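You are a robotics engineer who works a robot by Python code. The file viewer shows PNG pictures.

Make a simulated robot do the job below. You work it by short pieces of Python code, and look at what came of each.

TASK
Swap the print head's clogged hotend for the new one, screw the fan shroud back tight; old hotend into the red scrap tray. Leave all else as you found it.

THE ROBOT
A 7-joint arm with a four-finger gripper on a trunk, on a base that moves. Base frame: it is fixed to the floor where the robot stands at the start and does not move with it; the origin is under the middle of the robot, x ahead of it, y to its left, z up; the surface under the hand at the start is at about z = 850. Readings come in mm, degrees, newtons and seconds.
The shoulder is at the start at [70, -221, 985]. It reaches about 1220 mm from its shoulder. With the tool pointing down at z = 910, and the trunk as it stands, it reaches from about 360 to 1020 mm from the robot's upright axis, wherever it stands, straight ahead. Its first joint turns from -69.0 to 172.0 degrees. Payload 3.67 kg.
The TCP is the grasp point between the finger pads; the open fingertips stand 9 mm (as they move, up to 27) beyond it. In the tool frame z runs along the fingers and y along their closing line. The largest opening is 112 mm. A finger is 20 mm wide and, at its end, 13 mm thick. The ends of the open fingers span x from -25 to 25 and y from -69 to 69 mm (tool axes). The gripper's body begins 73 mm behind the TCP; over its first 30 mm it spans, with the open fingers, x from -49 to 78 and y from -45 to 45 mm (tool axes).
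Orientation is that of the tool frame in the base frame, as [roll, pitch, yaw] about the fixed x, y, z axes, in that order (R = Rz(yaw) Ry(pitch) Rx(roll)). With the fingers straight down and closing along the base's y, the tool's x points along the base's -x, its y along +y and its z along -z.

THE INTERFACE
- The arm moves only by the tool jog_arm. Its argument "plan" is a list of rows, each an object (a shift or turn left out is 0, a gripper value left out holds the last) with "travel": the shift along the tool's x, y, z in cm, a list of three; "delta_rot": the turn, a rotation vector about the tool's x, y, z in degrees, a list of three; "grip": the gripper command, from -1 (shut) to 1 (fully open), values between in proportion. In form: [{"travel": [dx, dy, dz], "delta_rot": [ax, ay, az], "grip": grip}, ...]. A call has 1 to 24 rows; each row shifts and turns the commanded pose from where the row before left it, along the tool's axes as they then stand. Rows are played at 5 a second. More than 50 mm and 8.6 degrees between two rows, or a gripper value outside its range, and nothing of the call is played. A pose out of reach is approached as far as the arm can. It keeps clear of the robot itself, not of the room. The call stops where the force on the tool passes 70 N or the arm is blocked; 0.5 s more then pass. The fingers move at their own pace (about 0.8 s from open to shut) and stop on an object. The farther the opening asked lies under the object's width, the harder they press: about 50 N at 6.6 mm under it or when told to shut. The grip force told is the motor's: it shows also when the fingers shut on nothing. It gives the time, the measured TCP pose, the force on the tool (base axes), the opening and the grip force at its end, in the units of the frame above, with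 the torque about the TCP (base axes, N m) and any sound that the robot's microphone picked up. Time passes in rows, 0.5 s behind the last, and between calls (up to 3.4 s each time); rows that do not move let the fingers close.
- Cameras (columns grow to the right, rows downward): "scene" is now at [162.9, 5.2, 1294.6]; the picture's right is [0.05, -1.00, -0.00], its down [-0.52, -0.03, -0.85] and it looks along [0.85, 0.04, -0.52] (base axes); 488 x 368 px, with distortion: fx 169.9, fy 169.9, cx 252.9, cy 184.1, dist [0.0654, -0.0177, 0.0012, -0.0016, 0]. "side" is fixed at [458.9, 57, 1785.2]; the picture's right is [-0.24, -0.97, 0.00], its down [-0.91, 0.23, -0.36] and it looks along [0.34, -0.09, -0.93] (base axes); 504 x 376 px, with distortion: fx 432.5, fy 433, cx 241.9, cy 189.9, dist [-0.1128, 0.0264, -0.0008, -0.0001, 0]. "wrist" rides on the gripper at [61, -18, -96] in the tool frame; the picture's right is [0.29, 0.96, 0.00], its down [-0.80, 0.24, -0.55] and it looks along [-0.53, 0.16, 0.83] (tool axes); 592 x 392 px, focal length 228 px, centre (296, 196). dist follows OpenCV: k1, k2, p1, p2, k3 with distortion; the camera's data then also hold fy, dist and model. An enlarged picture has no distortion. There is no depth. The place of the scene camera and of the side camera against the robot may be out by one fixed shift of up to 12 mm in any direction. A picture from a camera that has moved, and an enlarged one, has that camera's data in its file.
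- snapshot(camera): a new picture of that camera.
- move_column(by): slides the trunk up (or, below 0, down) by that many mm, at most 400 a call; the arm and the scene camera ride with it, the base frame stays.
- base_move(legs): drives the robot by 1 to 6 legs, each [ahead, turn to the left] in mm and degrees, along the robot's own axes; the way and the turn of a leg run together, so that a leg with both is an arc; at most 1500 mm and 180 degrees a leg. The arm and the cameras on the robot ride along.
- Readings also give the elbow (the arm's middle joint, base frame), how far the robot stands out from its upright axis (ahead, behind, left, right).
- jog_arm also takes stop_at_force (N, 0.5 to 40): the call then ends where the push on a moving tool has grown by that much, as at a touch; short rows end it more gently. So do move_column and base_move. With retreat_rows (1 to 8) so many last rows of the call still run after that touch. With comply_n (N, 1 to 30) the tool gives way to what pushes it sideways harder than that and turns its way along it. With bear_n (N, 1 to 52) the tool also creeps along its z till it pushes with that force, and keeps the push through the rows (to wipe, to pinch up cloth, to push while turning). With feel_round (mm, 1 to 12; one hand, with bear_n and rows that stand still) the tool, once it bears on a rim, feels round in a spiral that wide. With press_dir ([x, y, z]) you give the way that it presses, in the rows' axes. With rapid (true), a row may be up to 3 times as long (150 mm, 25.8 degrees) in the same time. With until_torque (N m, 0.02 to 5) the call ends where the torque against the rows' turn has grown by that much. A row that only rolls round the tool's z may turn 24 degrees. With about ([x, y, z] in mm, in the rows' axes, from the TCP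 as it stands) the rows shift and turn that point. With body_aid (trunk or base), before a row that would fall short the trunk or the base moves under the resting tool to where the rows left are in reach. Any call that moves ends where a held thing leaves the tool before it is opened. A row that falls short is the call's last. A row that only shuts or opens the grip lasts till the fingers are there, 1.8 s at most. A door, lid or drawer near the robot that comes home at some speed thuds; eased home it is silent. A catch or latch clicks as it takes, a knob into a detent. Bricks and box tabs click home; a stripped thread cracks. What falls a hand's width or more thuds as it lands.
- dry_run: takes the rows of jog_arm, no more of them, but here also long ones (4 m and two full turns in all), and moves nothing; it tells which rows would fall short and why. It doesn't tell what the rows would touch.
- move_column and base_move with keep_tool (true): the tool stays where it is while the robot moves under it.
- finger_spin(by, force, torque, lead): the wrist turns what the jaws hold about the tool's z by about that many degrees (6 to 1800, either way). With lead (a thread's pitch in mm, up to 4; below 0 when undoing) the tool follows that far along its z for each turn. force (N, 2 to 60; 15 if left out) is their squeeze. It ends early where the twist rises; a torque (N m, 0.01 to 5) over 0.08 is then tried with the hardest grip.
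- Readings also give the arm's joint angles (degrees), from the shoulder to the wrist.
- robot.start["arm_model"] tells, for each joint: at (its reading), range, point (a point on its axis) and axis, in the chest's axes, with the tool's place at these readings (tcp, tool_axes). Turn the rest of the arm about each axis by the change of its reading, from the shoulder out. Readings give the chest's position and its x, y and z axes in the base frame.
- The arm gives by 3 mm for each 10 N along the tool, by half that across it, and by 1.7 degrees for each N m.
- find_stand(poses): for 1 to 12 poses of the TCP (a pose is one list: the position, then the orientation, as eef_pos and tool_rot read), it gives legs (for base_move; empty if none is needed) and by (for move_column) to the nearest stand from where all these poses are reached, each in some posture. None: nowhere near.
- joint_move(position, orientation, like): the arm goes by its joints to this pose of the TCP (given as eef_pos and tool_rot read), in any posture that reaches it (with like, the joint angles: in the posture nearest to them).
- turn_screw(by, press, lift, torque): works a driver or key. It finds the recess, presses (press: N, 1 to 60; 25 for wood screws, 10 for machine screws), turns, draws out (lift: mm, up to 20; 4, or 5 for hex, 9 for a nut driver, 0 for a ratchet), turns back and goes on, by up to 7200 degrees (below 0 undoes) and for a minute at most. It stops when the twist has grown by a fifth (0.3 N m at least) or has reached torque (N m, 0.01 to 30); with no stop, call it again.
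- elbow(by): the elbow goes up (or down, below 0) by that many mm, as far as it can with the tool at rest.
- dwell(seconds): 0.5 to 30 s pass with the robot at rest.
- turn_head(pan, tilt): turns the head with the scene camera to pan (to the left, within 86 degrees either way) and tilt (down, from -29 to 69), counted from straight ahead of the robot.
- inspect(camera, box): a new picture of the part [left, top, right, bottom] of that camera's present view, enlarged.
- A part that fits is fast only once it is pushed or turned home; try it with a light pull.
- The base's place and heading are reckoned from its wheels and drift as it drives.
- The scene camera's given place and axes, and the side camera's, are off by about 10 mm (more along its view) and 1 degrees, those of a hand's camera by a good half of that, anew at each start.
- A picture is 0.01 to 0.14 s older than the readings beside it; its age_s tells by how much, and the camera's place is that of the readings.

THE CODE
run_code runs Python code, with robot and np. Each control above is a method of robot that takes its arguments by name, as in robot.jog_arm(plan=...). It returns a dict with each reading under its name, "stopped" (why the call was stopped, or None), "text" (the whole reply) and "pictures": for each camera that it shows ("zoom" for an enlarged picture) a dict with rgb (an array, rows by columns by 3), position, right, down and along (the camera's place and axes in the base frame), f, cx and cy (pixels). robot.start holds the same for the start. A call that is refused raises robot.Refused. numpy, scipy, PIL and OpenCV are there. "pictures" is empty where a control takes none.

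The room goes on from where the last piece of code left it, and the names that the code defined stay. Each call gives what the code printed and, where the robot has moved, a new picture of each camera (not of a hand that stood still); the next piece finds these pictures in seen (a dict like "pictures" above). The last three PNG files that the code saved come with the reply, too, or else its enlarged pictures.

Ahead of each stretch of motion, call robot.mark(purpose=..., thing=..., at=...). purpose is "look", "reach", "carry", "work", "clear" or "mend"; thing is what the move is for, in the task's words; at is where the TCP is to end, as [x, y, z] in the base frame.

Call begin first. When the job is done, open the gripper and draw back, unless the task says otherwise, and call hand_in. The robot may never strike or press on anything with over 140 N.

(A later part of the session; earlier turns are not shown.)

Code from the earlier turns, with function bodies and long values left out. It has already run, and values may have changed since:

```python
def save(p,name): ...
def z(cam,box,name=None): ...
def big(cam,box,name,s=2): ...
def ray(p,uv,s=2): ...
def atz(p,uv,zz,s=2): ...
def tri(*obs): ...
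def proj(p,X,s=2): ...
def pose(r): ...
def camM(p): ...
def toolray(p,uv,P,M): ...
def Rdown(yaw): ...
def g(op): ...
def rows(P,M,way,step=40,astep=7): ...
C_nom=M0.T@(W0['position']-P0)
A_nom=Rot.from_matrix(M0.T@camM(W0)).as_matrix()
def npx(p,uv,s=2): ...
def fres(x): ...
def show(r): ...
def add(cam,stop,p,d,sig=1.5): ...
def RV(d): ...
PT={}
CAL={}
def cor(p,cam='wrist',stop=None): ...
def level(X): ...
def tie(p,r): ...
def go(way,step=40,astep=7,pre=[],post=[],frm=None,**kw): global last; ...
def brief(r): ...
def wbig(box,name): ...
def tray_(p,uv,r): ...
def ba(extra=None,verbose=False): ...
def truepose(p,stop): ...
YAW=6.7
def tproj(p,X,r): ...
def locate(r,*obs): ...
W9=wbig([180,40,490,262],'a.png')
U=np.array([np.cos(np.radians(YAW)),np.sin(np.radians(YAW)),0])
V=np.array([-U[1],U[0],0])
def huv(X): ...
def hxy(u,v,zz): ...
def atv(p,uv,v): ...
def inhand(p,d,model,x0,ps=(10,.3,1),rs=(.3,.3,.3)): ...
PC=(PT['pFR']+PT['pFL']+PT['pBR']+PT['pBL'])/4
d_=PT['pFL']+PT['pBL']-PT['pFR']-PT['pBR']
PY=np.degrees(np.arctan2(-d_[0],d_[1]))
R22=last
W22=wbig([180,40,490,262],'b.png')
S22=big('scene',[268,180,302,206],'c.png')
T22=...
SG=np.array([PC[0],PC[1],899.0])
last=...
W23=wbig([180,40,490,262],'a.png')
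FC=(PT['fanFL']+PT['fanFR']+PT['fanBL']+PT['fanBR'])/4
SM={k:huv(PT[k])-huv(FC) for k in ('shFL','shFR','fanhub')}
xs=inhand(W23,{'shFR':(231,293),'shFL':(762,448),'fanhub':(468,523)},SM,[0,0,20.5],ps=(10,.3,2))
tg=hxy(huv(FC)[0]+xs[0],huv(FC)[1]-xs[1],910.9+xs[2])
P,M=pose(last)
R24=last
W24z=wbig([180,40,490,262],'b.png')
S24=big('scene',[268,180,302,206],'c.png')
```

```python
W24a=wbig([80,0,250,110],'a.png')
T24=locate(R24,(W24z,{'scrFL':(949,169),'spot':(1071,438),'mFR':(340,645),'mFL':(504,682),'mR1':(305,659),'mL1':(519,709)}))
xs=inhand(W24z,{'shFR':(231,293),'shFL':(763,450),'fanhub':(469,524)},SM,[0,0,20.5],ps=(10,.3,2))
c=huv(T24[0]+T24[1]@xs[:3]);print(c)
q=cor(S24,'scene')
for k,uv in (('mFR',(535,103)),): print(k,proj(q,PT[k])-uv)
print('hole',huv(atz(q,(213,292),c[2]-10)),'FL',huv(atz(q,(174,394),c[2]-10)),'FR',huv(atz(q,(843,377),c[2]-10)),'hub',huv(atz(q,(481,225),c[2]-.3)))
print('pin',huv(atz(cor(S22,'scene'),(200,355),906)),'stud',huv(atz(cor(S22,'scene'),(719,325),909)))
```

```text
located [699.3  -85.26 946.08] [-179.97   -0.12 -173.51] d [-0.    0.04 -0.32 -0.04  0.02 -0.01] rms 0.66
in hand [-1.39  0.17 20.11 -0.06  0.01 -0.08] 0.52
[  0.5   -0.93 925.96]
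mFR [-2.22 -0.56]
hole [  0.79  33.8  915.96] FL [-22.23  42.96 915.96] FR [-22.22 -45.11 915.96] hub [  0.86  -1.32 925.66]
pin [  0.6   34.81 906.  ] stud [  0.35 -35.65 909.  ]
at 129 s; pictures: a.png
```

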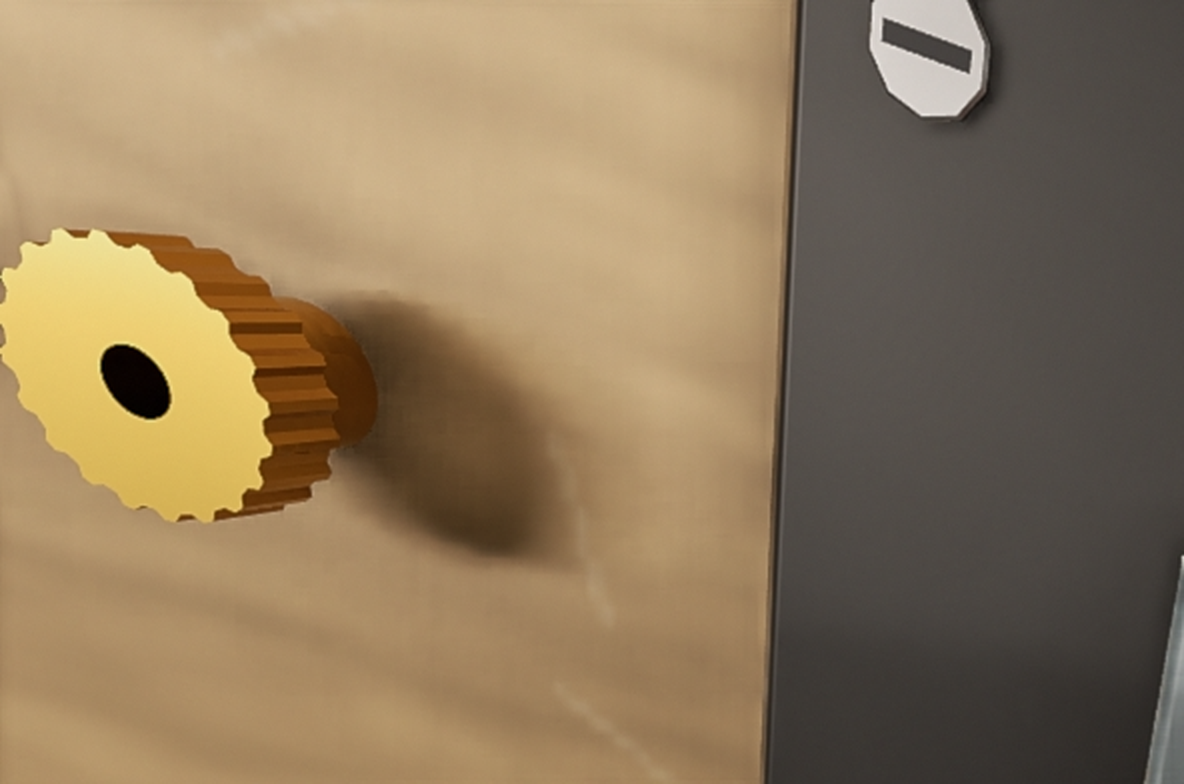

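```python
a=T24[0]-0.3*U+0.95*V
go([(a+[0,0,-1.5],Rdown(6.65),None,3),(a+[0,0,-18],Rdown(6.65),None,1.3)],frm=T24,stop_at_force=5)
R25=last
W25=wbig([180,40,490,262],'b.png')
S25=big('scene',[268,180,302,206],'c.png');
```

```text
t: 130.9 | eef_pos: [700.5, -83.9, 937.4] | tool_rot: [-179.8, 0.0, -173.0] | force: [0.0, -2.9, -0.3] | torque: [-0.12, -0.03, -0.04] | opening: 39.9 | gripper_force: 29.3 | joint angles: [119.0, 36.1, 72.6, 105.0, 112.4, 85.0, -122.7] | joints allow a turn about the tool's z of: [330.0, -50.0] | stopped in row 9: the force on the tool changed by as much as was asked; the commanded pose now lies on the row's line, as far along as the tool got
at 131 s; pictures: scene, wrist, side, b.png, c.png
```

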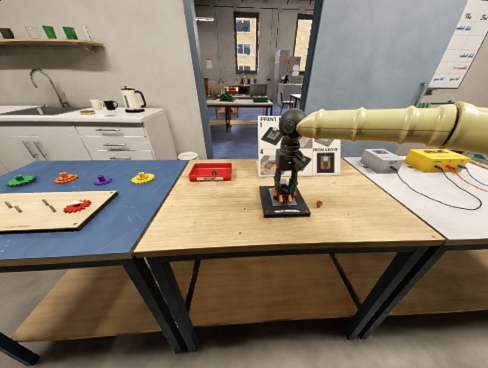

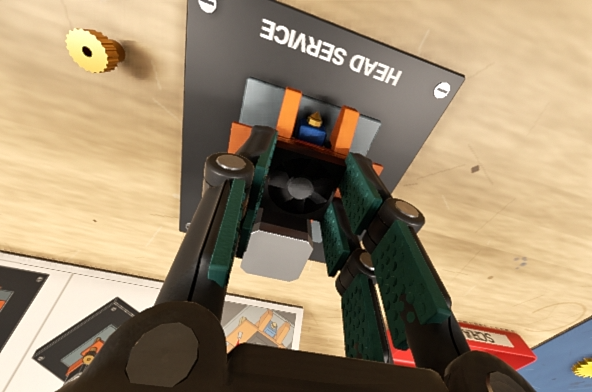

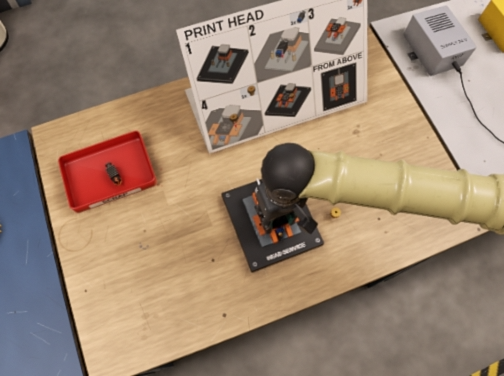

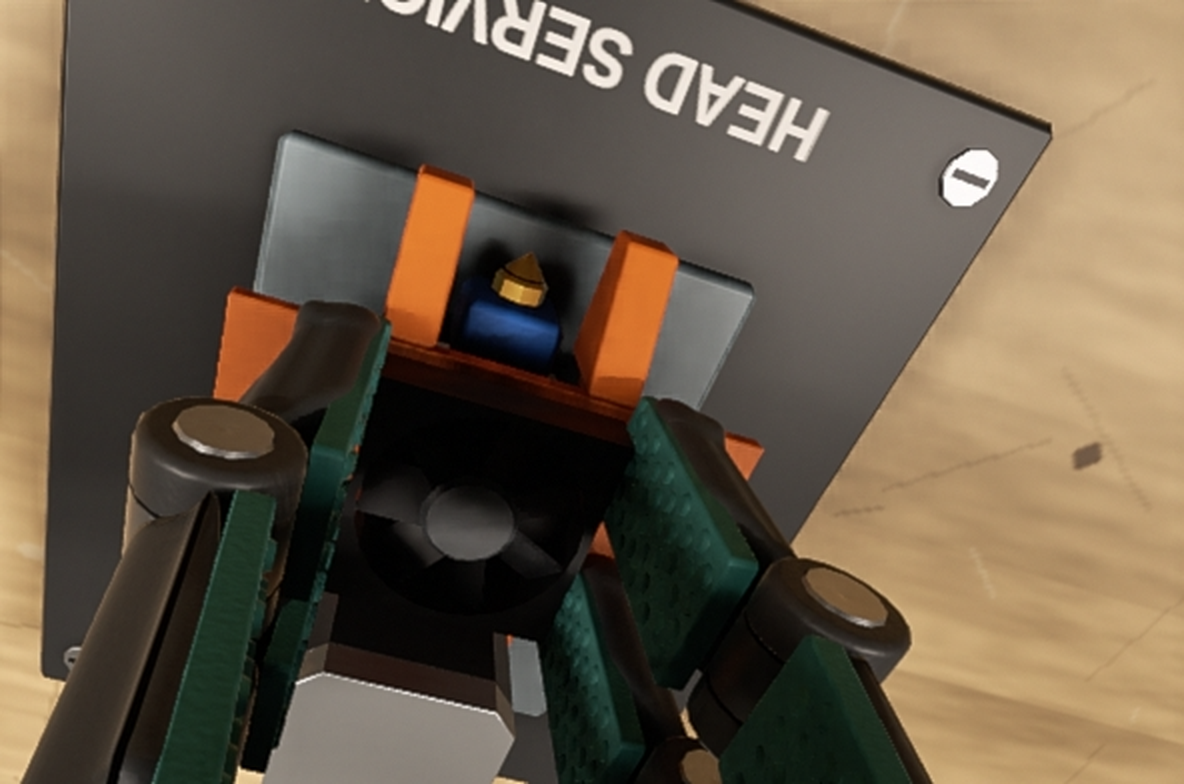

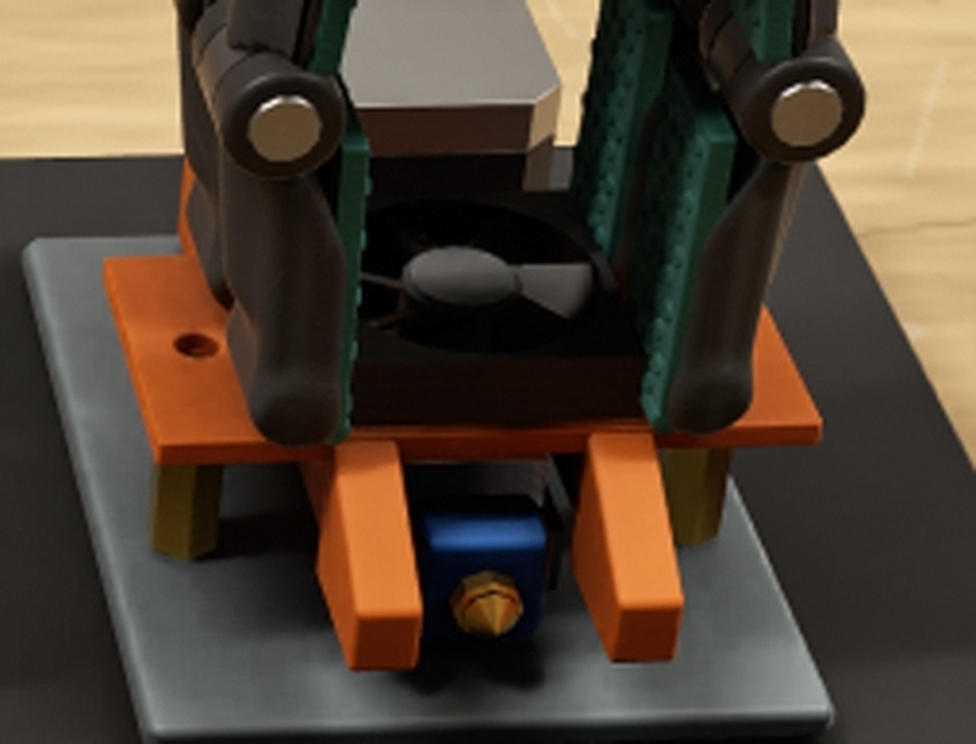

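```python
T25=locate(R25,(W25,{'scrFL':(970,178),'spot':(1087,455),'mFR':(324,671),'mFL':(496,712),'mR1':(286,686),'mL1':(514,740)}))
c=huv(T25[0]+T25[1]@xs[:3]);print(c)
q=cor(S25,'scene')
print('hole',huv(atz(q,(196,345),c[2]-10)),'FL',huv(atz(q,(157,446),c[2]-10)),'FR',huv(atz(q,(823,425),c[2]-10)),'hub',huv(atz(q,(462,276),c[2]-.3)))
print(proj(q,PT['mFR'])-(533,103))
big('scene',[272,188,284,198],'a.png');big('side',[250,205,300,250],'b.png');
```

```text
located [699.44 -83.7  937.64] [-179.8    -0.04 -172.96] d [-1.06  0.2   0.24  0.    0.04  0.04] rms 0.88
[  0.86   0.55 917.52]
hole [  0.68  35.25 907.52] FL [-21.91  44.3  907.52] FR [-21.13 -44.21 907.52] hub [  1.37   0.01 917.22]
[-1.07 -0.39]
at 131 s; pictures: a.png, b.png
```

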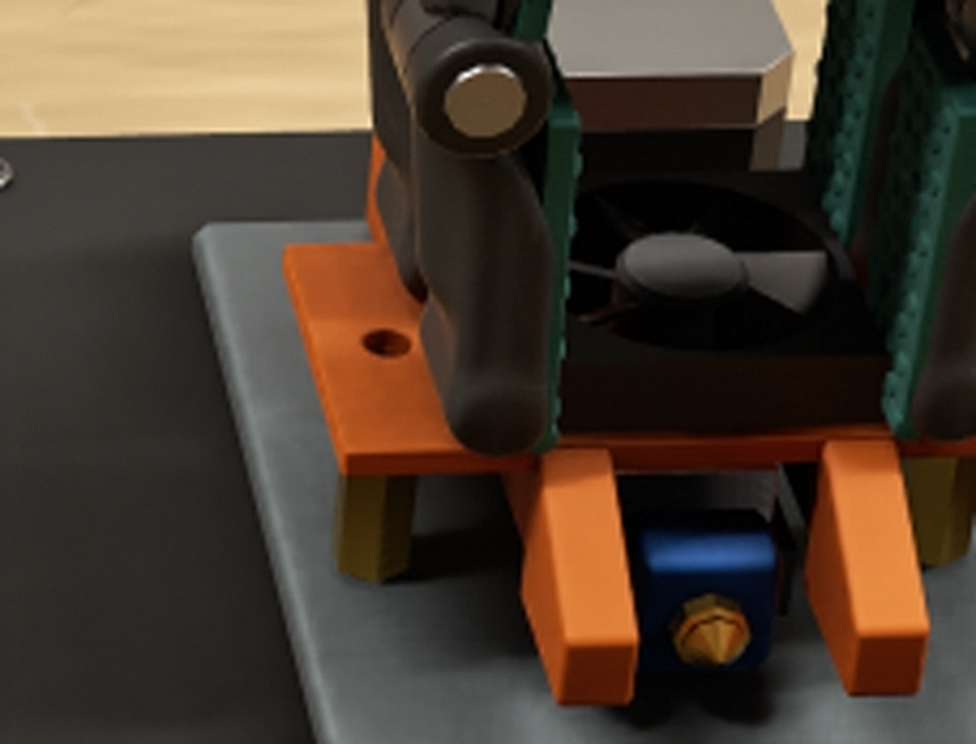

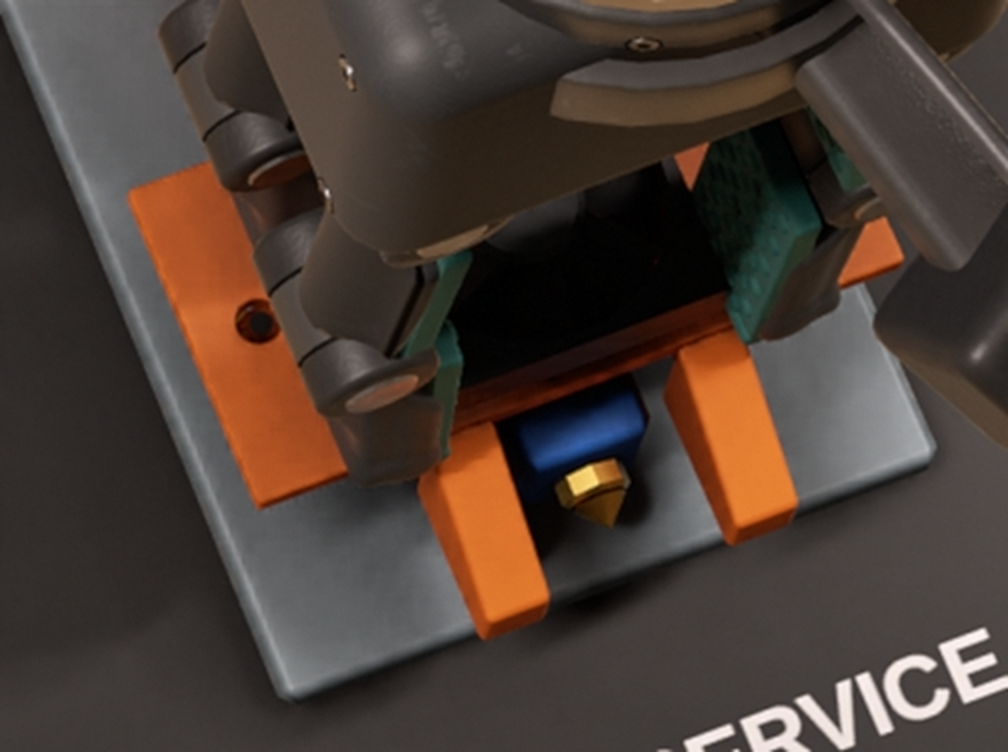

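```python
last=robot.jog_arm(plan=[{'travel':[0.05,-0.07,0.03],'delta_rot':[0,0,0.25]}]+[{'travel':[0,0,0.12]}]*9,stop_at_force=9);brief(last)
R26=last
W26=wbig([180,40,490,262],'a.png')
S26=big('scene',[268,180,302,206],'b.png');big('side',[250,205,300,250],'c.png');
```

```text
t: 133.2 | eef_pos: [699.3, -84.7, 931.1] | tool_rot: [179.9, 0.4, -173.6] | force: [4.3, 0.5, 6.8] | torque: [-0.19, -0.13, -0.04] | opening: 39.9 | gripper_force: 29.3 | joint angles: [118.6, 36.5, 72.3, 105.6, 111.8, 84.1, -121.9] | joints allow a turn about the tool's z of: [330.0, -50.0]
at 133 s; pictures: scene, wrist, side, a.png, b.png, c.png
```

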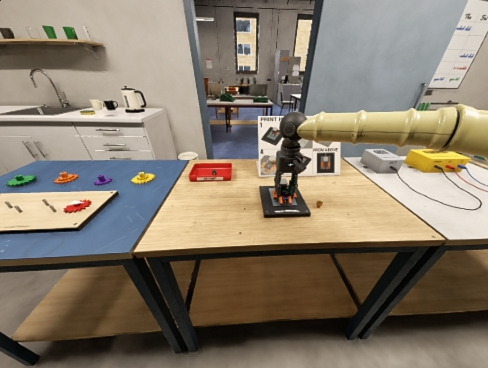

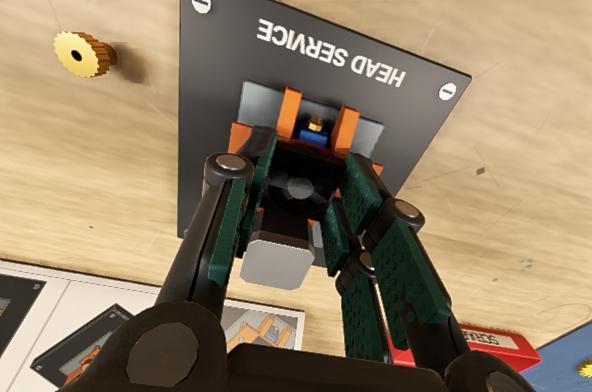

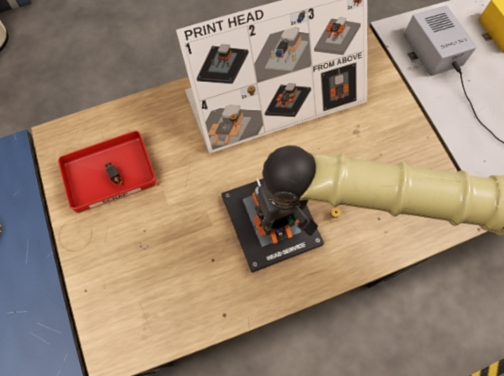

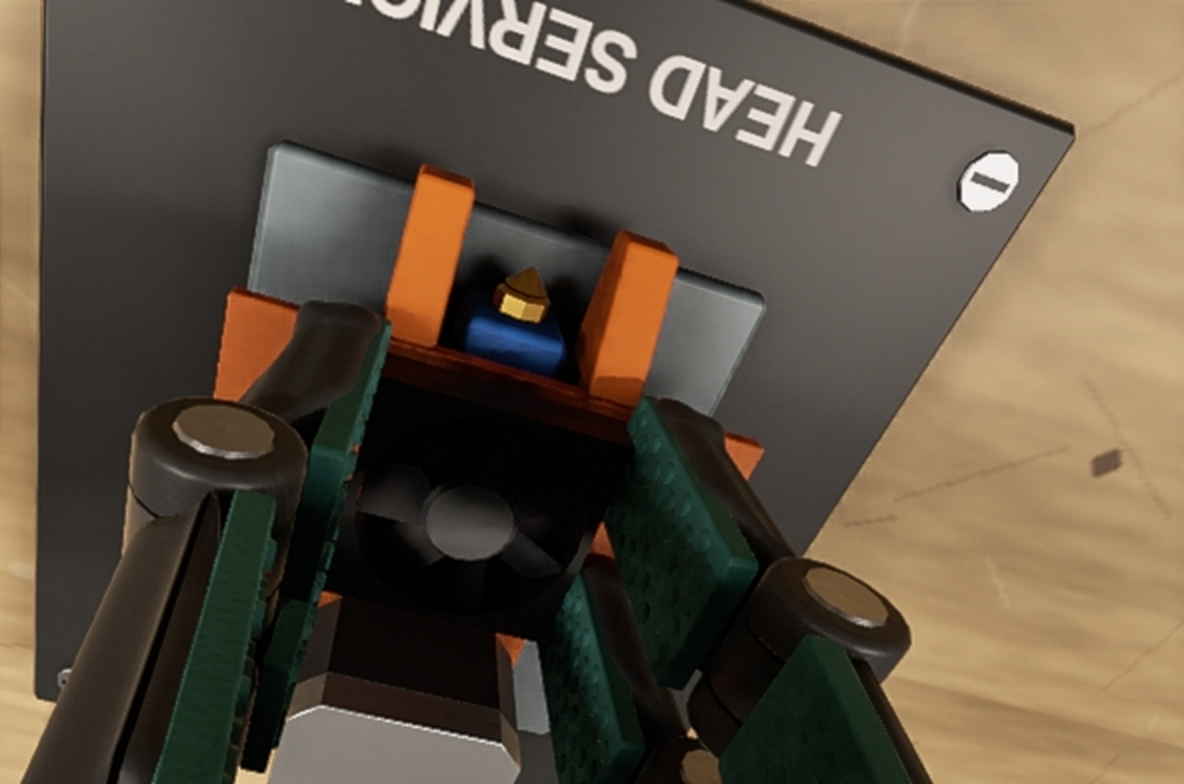

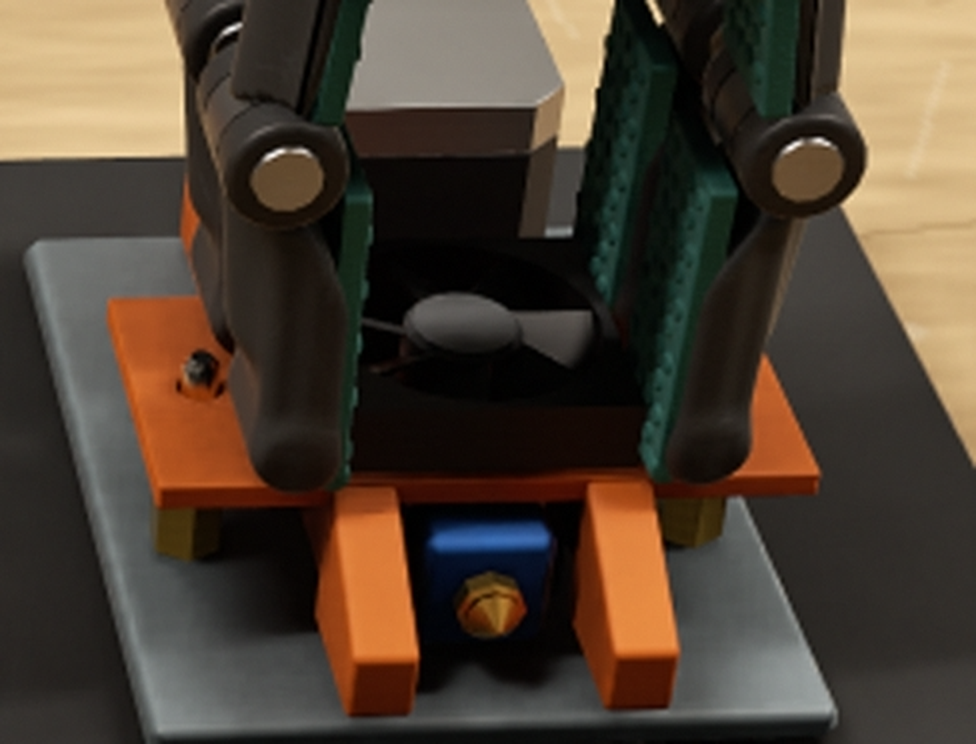

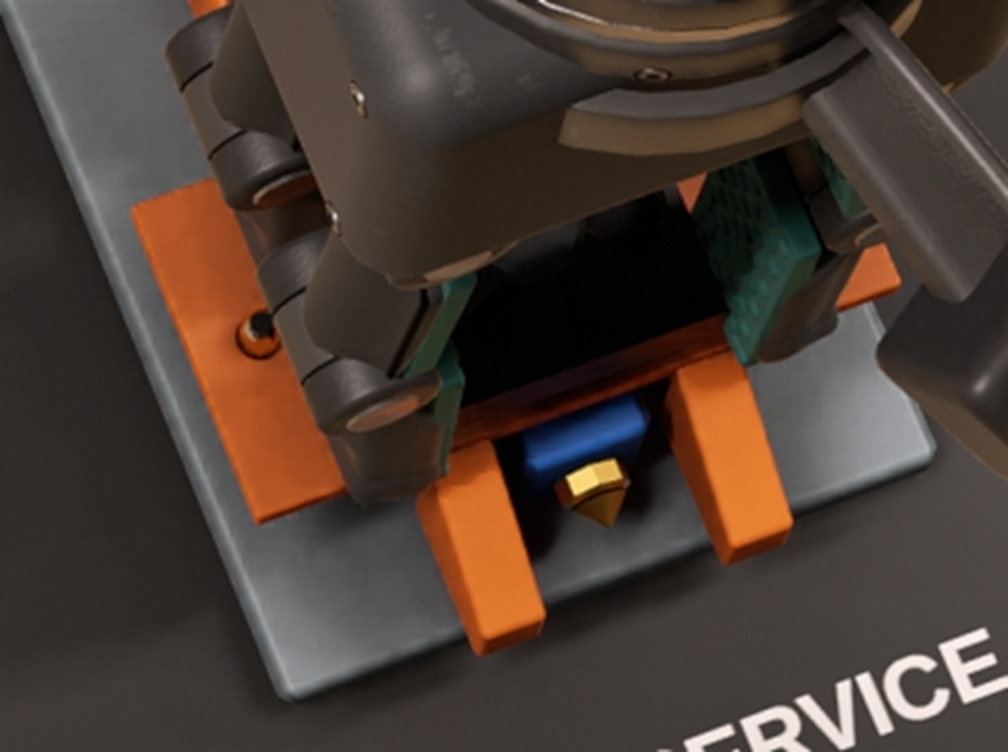

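```python
robot.mark(purpose='clear',thing='fan shroud',at=[699,-85,962])
P,M=pose(last)
go([(P+[0,0,12],Rdown(YAW),None,7),(P+[0,0,32],Rdown(YAW),None,15)],pre=[{'travel':[0,0,-0.3]},{'grip':g(47)}],frm=(P,Rdown(6.45)))
NPK=PT['nutP'].copy()
NG=np.array([NPK[0],NPK[1],890.0])
robot.mark(purpose='reach',thing='thumb nut of the fan shroud',at=NG.tolist())
go([([698,-110,972],Rdown(YAW),g(40)),([694,-175,968],Rdown(YAW),g(34)),([691.5,-215,945],Rdown(YAW)),(NG+[0,0,24],Rdown(YAW))],step=33)
R27=last
W27=wbig([180,40,490,262],'a.png')
W27h=wbig([395,170,592,330],'b.png')
S27=big('scene',[262,165,340,222],'c.png');
```

```text
t: 135.0 | eef_pos: [696.9, -83.7, 962.8] | tool_rot: [179.9, 0.1, -173.4] | force: [0.3, 0.1, 0.5] | torque: [-0.03, 0.0, 0.02] | opening: 47.1 | gripper_force: 0.0 | joint angles: [120.4, 36.2, 73.4, 104.3, 114.0, 86.4, -122.9] | joints allow a turn about the tool's z of: [330.0, -50.0]
t: 136.8 | eef_pos: [693.3, -224.9, 914.0] | tool_rot: [179.9, 0.0, -172.8] | force: [0.6, 0.1, -0.4] | torque: [0.04, 0.0, 0.02] | opening: 33.7 | gripper_force: 0.0 | joint angles: [119.7, 50.0, 69.1, 109.1, 108.5, 86.4, -132.0] | joints allow a turn about the tool's z of: [340.0, -40.0]
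at 137 s; pictures: scene, wrist, side, a.png, b.png, c.png
```

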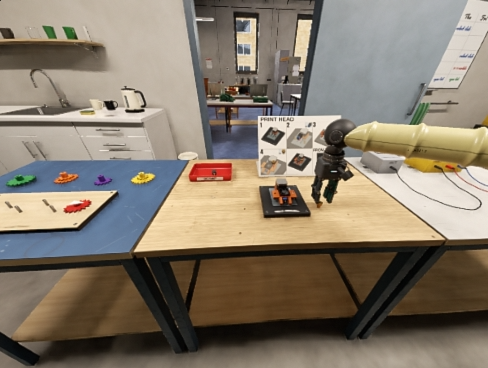

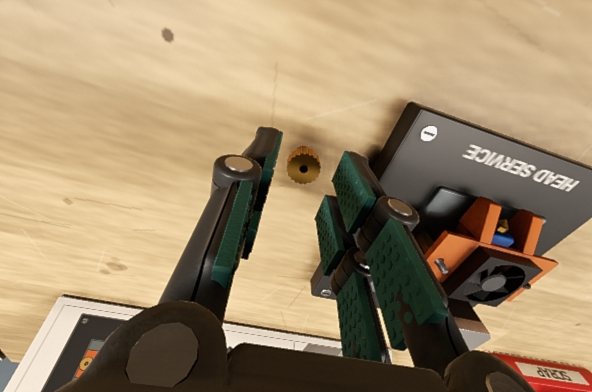

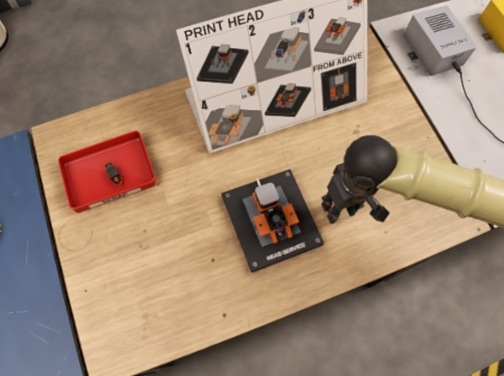

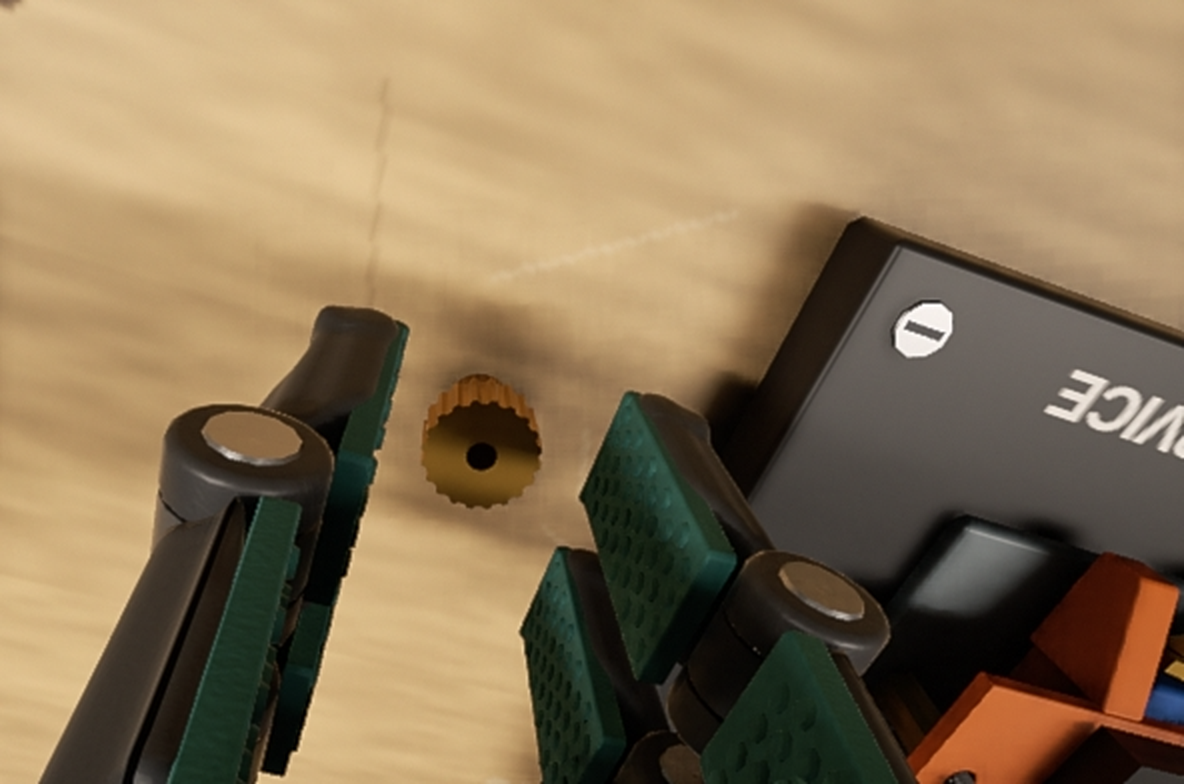

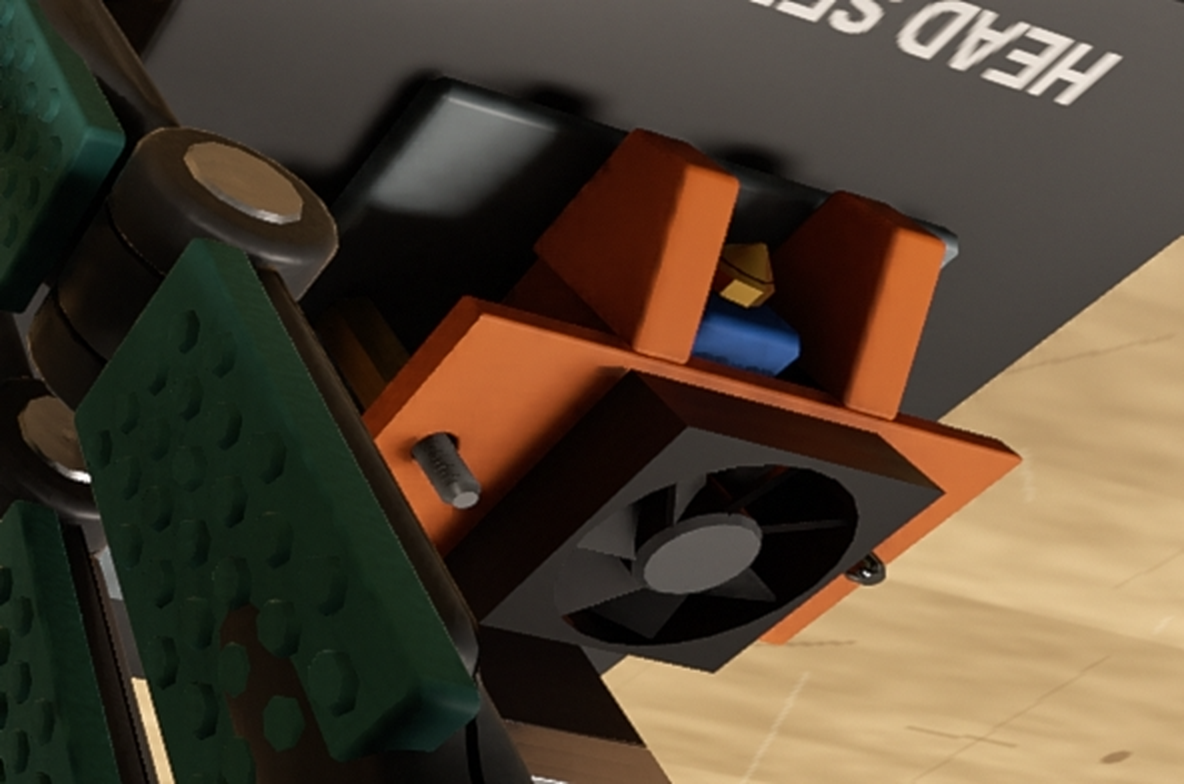

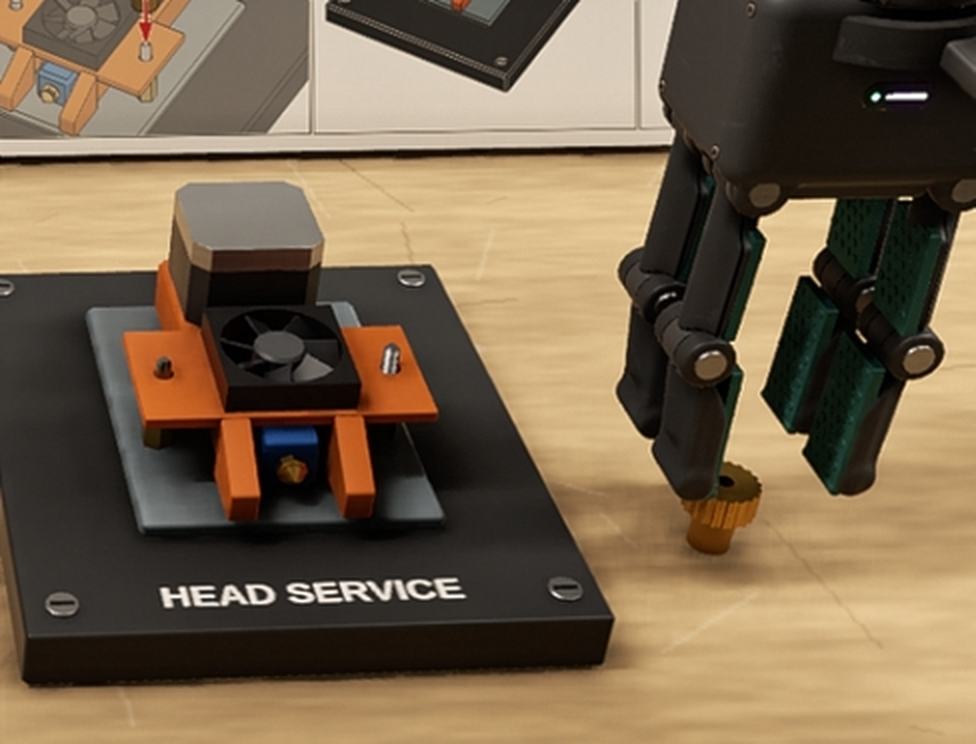

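```python
T27=locate(R27,(W27,{'nutP':(481,456),'scrFR':(923,329)}),(W27h,{'stud':(465,498)}))
P,M=T27;C=C_nom+A_nom@CAL['wrist'][:3]
o,d=tray_(W27,(481,456),R27);nt=o+d*(P[2]-873.0-o[2])/d[2];print(nt,P+M@nt)
NG=(P+M@nt)*[1,1,0]+[0,0,890.0]
go([(NG+[0,0,14],Rdown(YAW),g(28),6),(NG,Rdown(YAW),None,5)],frm=T27,stop_at_force=5)
R28=last
W28=wbig([180,40,490,262],'a.png')
```

```text
located [ 692.74 -224.82  913.48] [ 179.9    -0.02 -172.82] d [-0.56  0.08 -0.52  0.    0.02 -0.02] rms 0.24
[ 1.17  1.75 40.48] [ 691.34 -223.15  873.  ]
t: 138.4 | eef_pos: [690.7, -222.0, 890.6] | tool_rot: [179.9, 0.0, -173.5] | force: [-0.2, -0.5, -0.2] | torque: [-0.04, -0.05, 0.01] | opening: 27.9 | gripper_force: 0.1 | joint angles: [118.5, 50.1, 68.2, 110.0, 107.2, 84.6, -130.9] | joints allow a turn about the tool's z of: [340.0, -40.0]
at 138 s; pictures: scene, wrist, side, a.png
```

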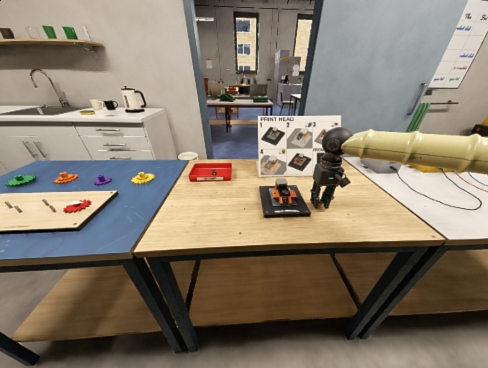

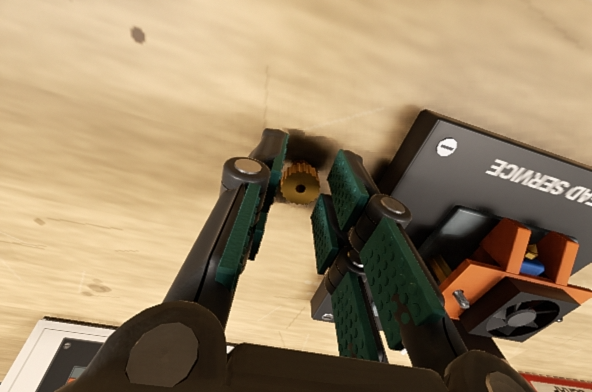

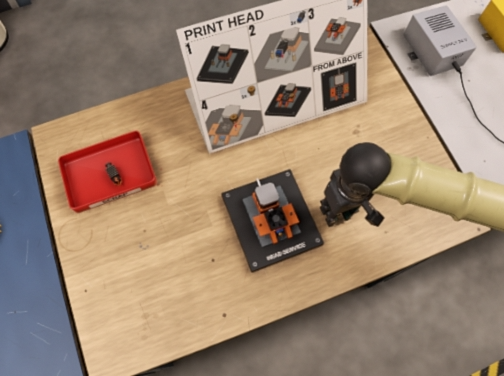

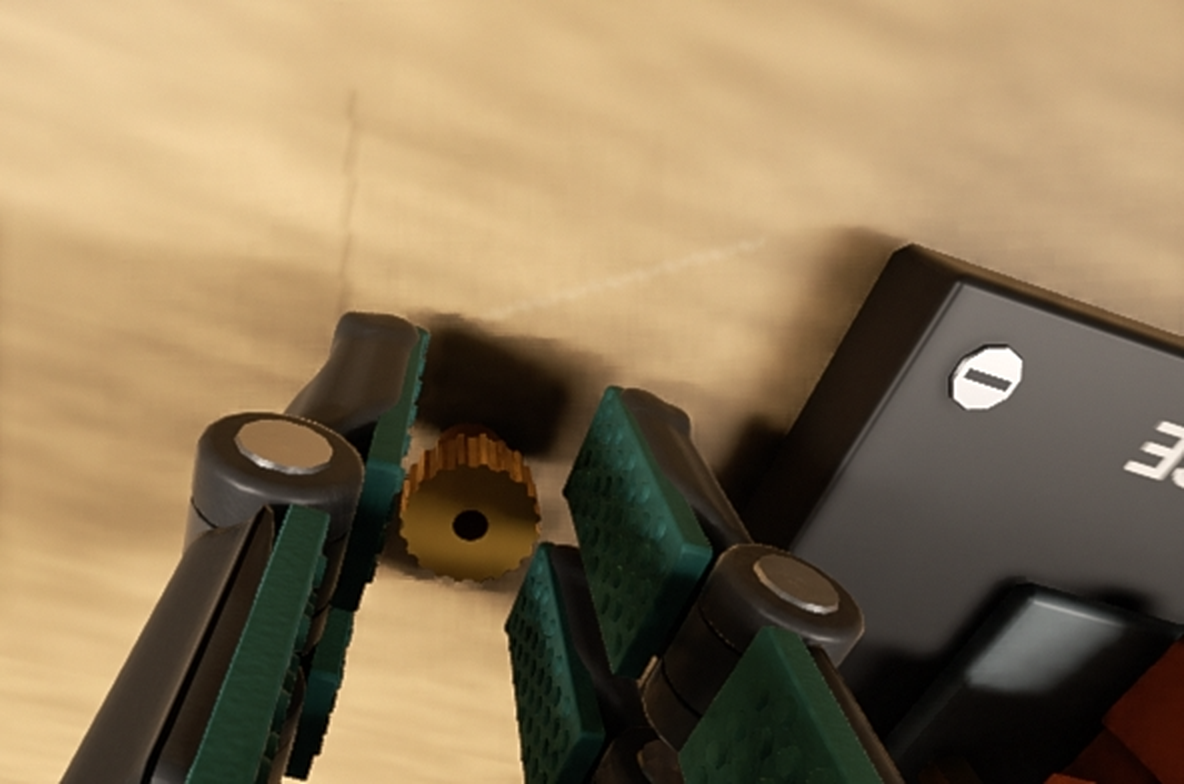

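```python
last=robot.jog_arm(plan=[{'grip':g(13)},{},{}]);brief(last)
ST=(PT['stud']+PT['nut'])/2*[1,1,0];print(PT['stud'],PT['nut'])
robot.mark(purpose='carry',thing='thumb nut of the fan shroud',at=[ST[0],ST[1],947])
P,M=pose(last)
go([(P+[0,0,14],M,None,14),([692,-215,945],Rdown(3)),([697,-175,974],Rdown(-5)),([703,-128,974],Rdown(-12)),(ST+[0,0,965],Rdown(-12)),(ST+[0,0,956],Rdown(-12),None,5)],step=30)
R29=last
W29=wbig([150,10,500,250],'a.png');W29n=wbig([258,150,350,212],'b.png')
S29=big('scene',[278,178,308,201],'c.png');
```

```text
t: 139.3 | eef_pos: [691.0, -221.8, 890.2] | tool_rot: [179.8, 0.0, -173.5] | force: [-1.2, 0.4, 0.4] | mean force: [-0.1, 0.53, 0.11] | torque: [0.0, 0.01, 0.02] | opening: 18.6 | gripper_force: 29.2 | joint angles: [118.4, 50.1, 68.2, 110.0, 107.2, 84.6, -130.9] | joints allow a turn about the tool's z of: [340.0, -40.0]
[ 704.22 -118.92  908.95] [ 704.13 -118.95  925.27]
t: 141.8 | eef_pos: [704.6, -119.7, 955.3] | tool_rot: [-179.7, 0.0, 167.8] | force: [-0.2, -0.2, -0.7] | torque: [0.02, -0.01, 0.03] | opening: 18.6 | gripper_force: 29.1 | joint angles: [121.7, 38.6, 70.3, 104.3, 113.9, 85.8, -107.5] | joints allow a turn about the tool's z of: [310.0, -70.0]
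at 142 s; pictures: scene, wrist, side, a.png, b.png, c.png
```

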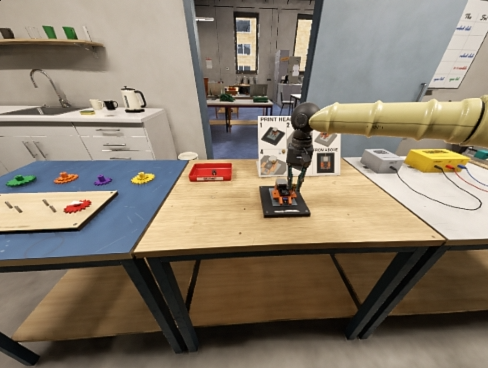

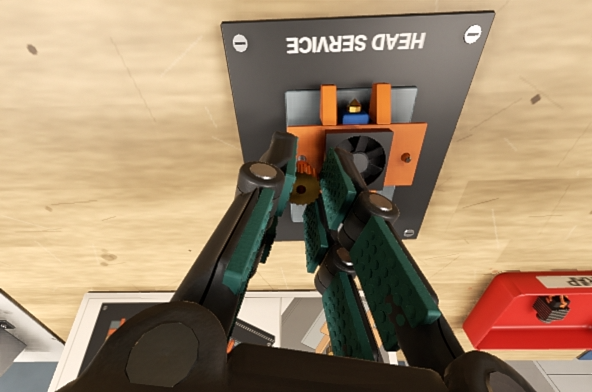

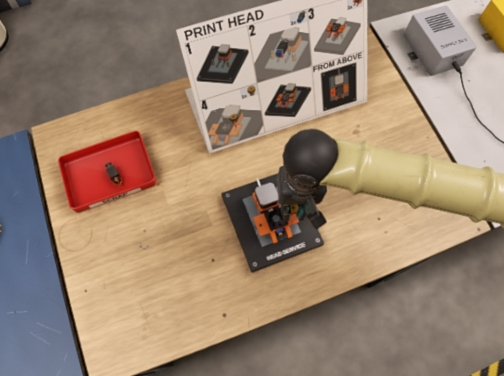

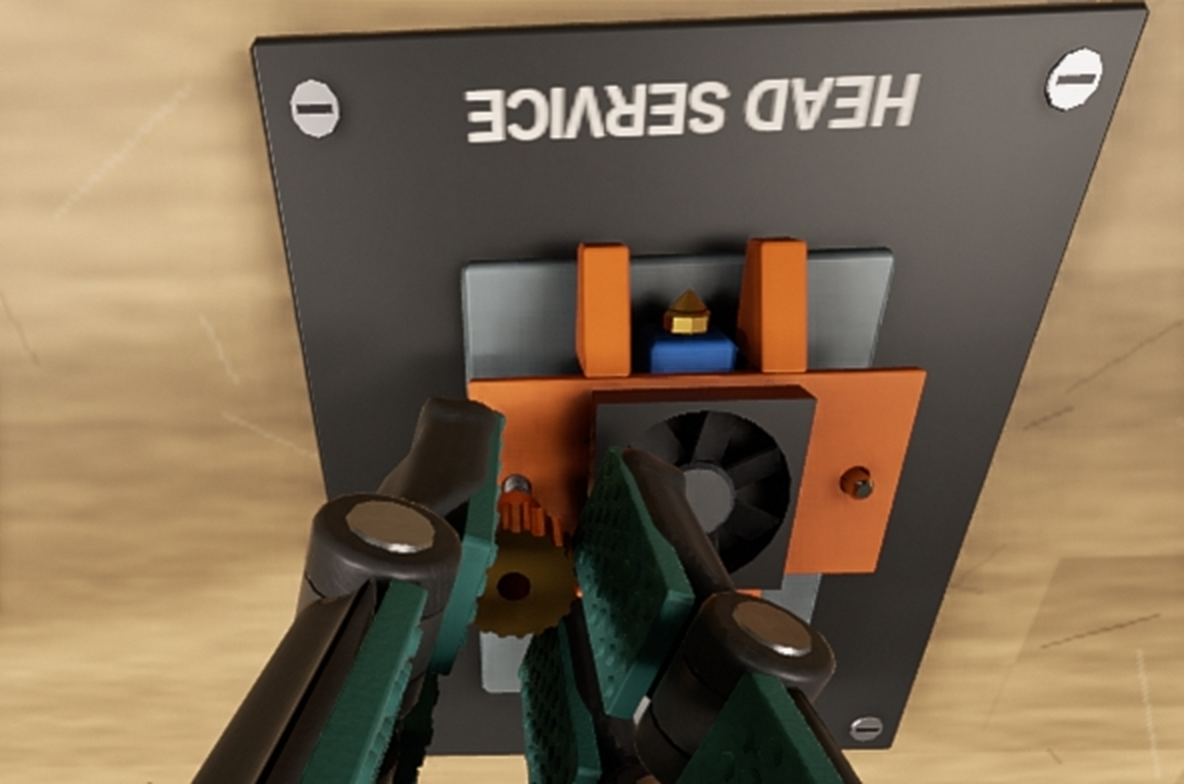

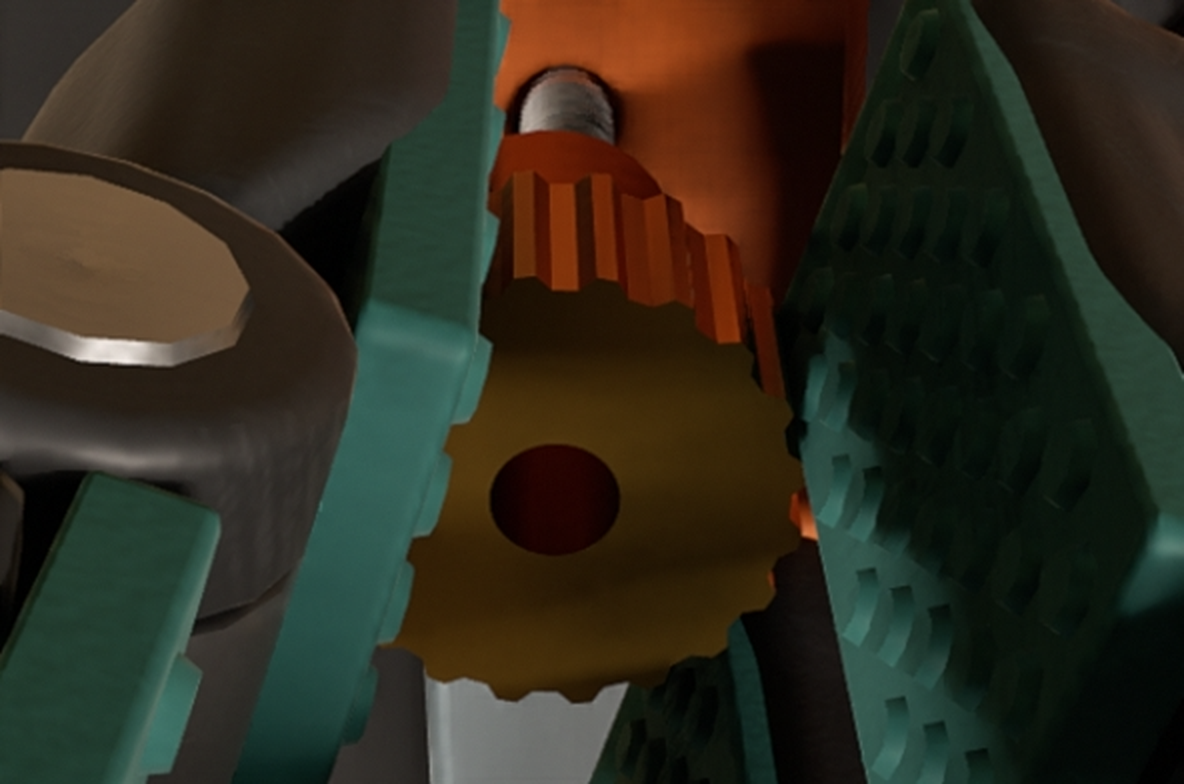

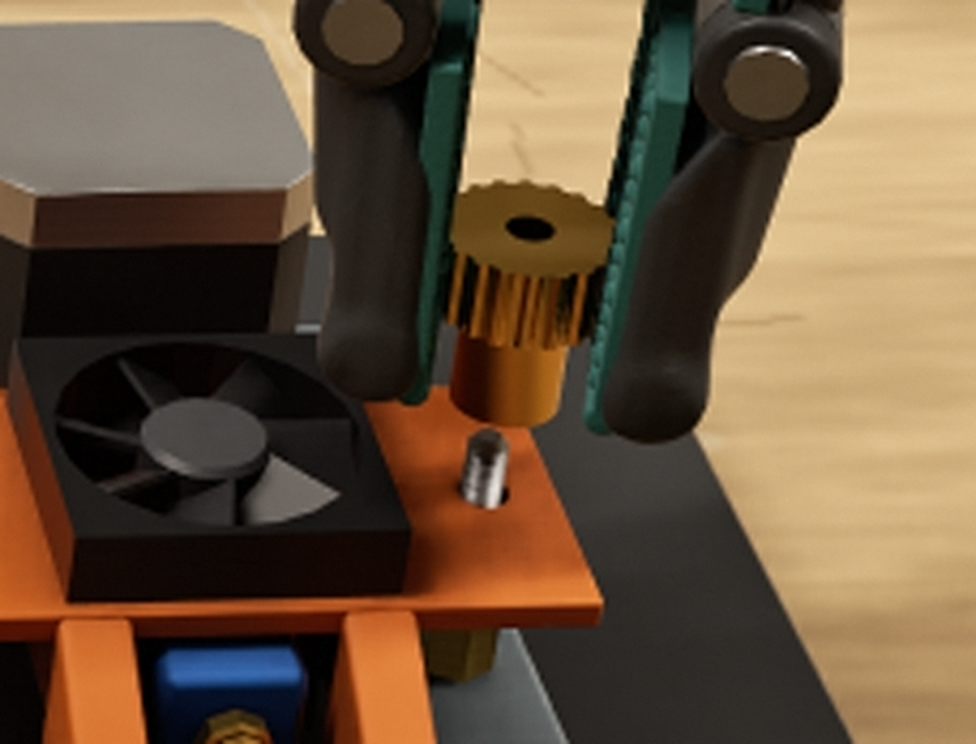

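```python
T29=locate(R29,(W29,{'scrFR':(315,108),'scrFL':(1075,78),'scrBL':(866,729),'pin':(864,490)}))
def withpose(p,T):
    q=dict(p);q['position']=T[0]+T[1]@(C_nom+A_nom@CAL['wrist'][:3]);q['right'],q['down'],q['along']=(T[1]@A_nom@RV(CAL['wrist'][3:])).T;return q
w=withpose(W29n,T29);q=cor(S29,'scene')
off=proj(q,PT['stud'])-(488,437);print(off,proj(q,PT['mFR'])-(286,188),proj(q,PT['mFL'])-(37,194))
off=(off+proj(q,PT['mFR'])-(286,188))/2
top=tri((w,(555,499)),(q,np.array((530,228))+off));print('top',top,T29[1].T@(top[0]-T29[0]))
sc=2*q['f']/((top[0]-q['position'])@q['along']);print('px/mm',sc,'stem',111/sc)
def circ(p,c,r):
    t=np.linspace(0,2*np.pi,180);uv=np.array([proj(p,c+r*np.array([np.cos(a),np.sin(a),0])) for a in t]);return uv.min(0),uv.max(0)
for r in (6.25,6.5): print(r,circ(w,top[0]-[0,0,24],r),[a-off for a in circ(q,top[0]-[0,0,24],r)])
print('stud base in wrist',circ(w,ST+[0,0,901],2.5),'stud top',circ(w,ST+[0,0,908],2.5))
print('offset',ST-top[0])
```

```text
located [ 705.1  -119.79  955.24] [-179.63    0.03  167.93] d [ 0.5  -0.09 -0.06 -0.07 -0.01  0.13] rms 0.79
[ 0.15 -0.36] [-0.58  0.06] [-0.78  0.39]
top (array([ 705.07, -119.78,  938.45]), array([0., 0.])) [ 0.04  0.11 16.79]
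px/mm 8.44577100717733 stem 13.142672220886727
6.25 (array([428.45, 136.2 ]), array([675.63, 358.41])) [array([448.31, 366.69]), array([553.7 , 425.04])]
6.5 (array([423.5 , 131.54]), array([680.58, 362.65])) [array([446.21, 365.54]), array([555.81, 426.23])]
stud base in wrist (array([521.69,  81.44]), array([613.75, 166.37])) stud top (array([521.24, 136.02]), array([616.88, 223.23]))
offset [  -0.9     0.85 -938.45]
at 142 s; pictures: none, as the robot has not moved
```

```python
a=ST+[0,0,954.5]
go([(a,Rdown(-12),None,3),(a+[0,0,-11],Rdown(-12),None,1.0)],frm=T29,stop_at_force=4)
R30=last
W30=wbig([150,10,500,250],'a.png');W30n=wbig([258,150,350,212],'b.png')
S30=big('scene',[278,178,308,201],'c.png');
```

```text
t: 144.7 | eef_pos: [705.1, -118.6, 944.6] | tool_rot: [179.9, -0.2, 168.0] | force: [0.2, -2.9, -1.8] | torque: [-0.08, -0.03, 0.0] | opening: 18.6 | gripper_force: 29.4 | joint angles: [121.2, 38.8, 70.1, 104.9, 113.5, 84.8, -107.2] | joints allow a turn about the tool's z of: [310.0, -70.0] | stopped in row 12: the force on the tool changed by as much as was asked; the commanded pose now lies on the row's line, as far along as the tool got
at 145 s; pictures: scene, wrist, side, a.png, b.png, c.png
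```

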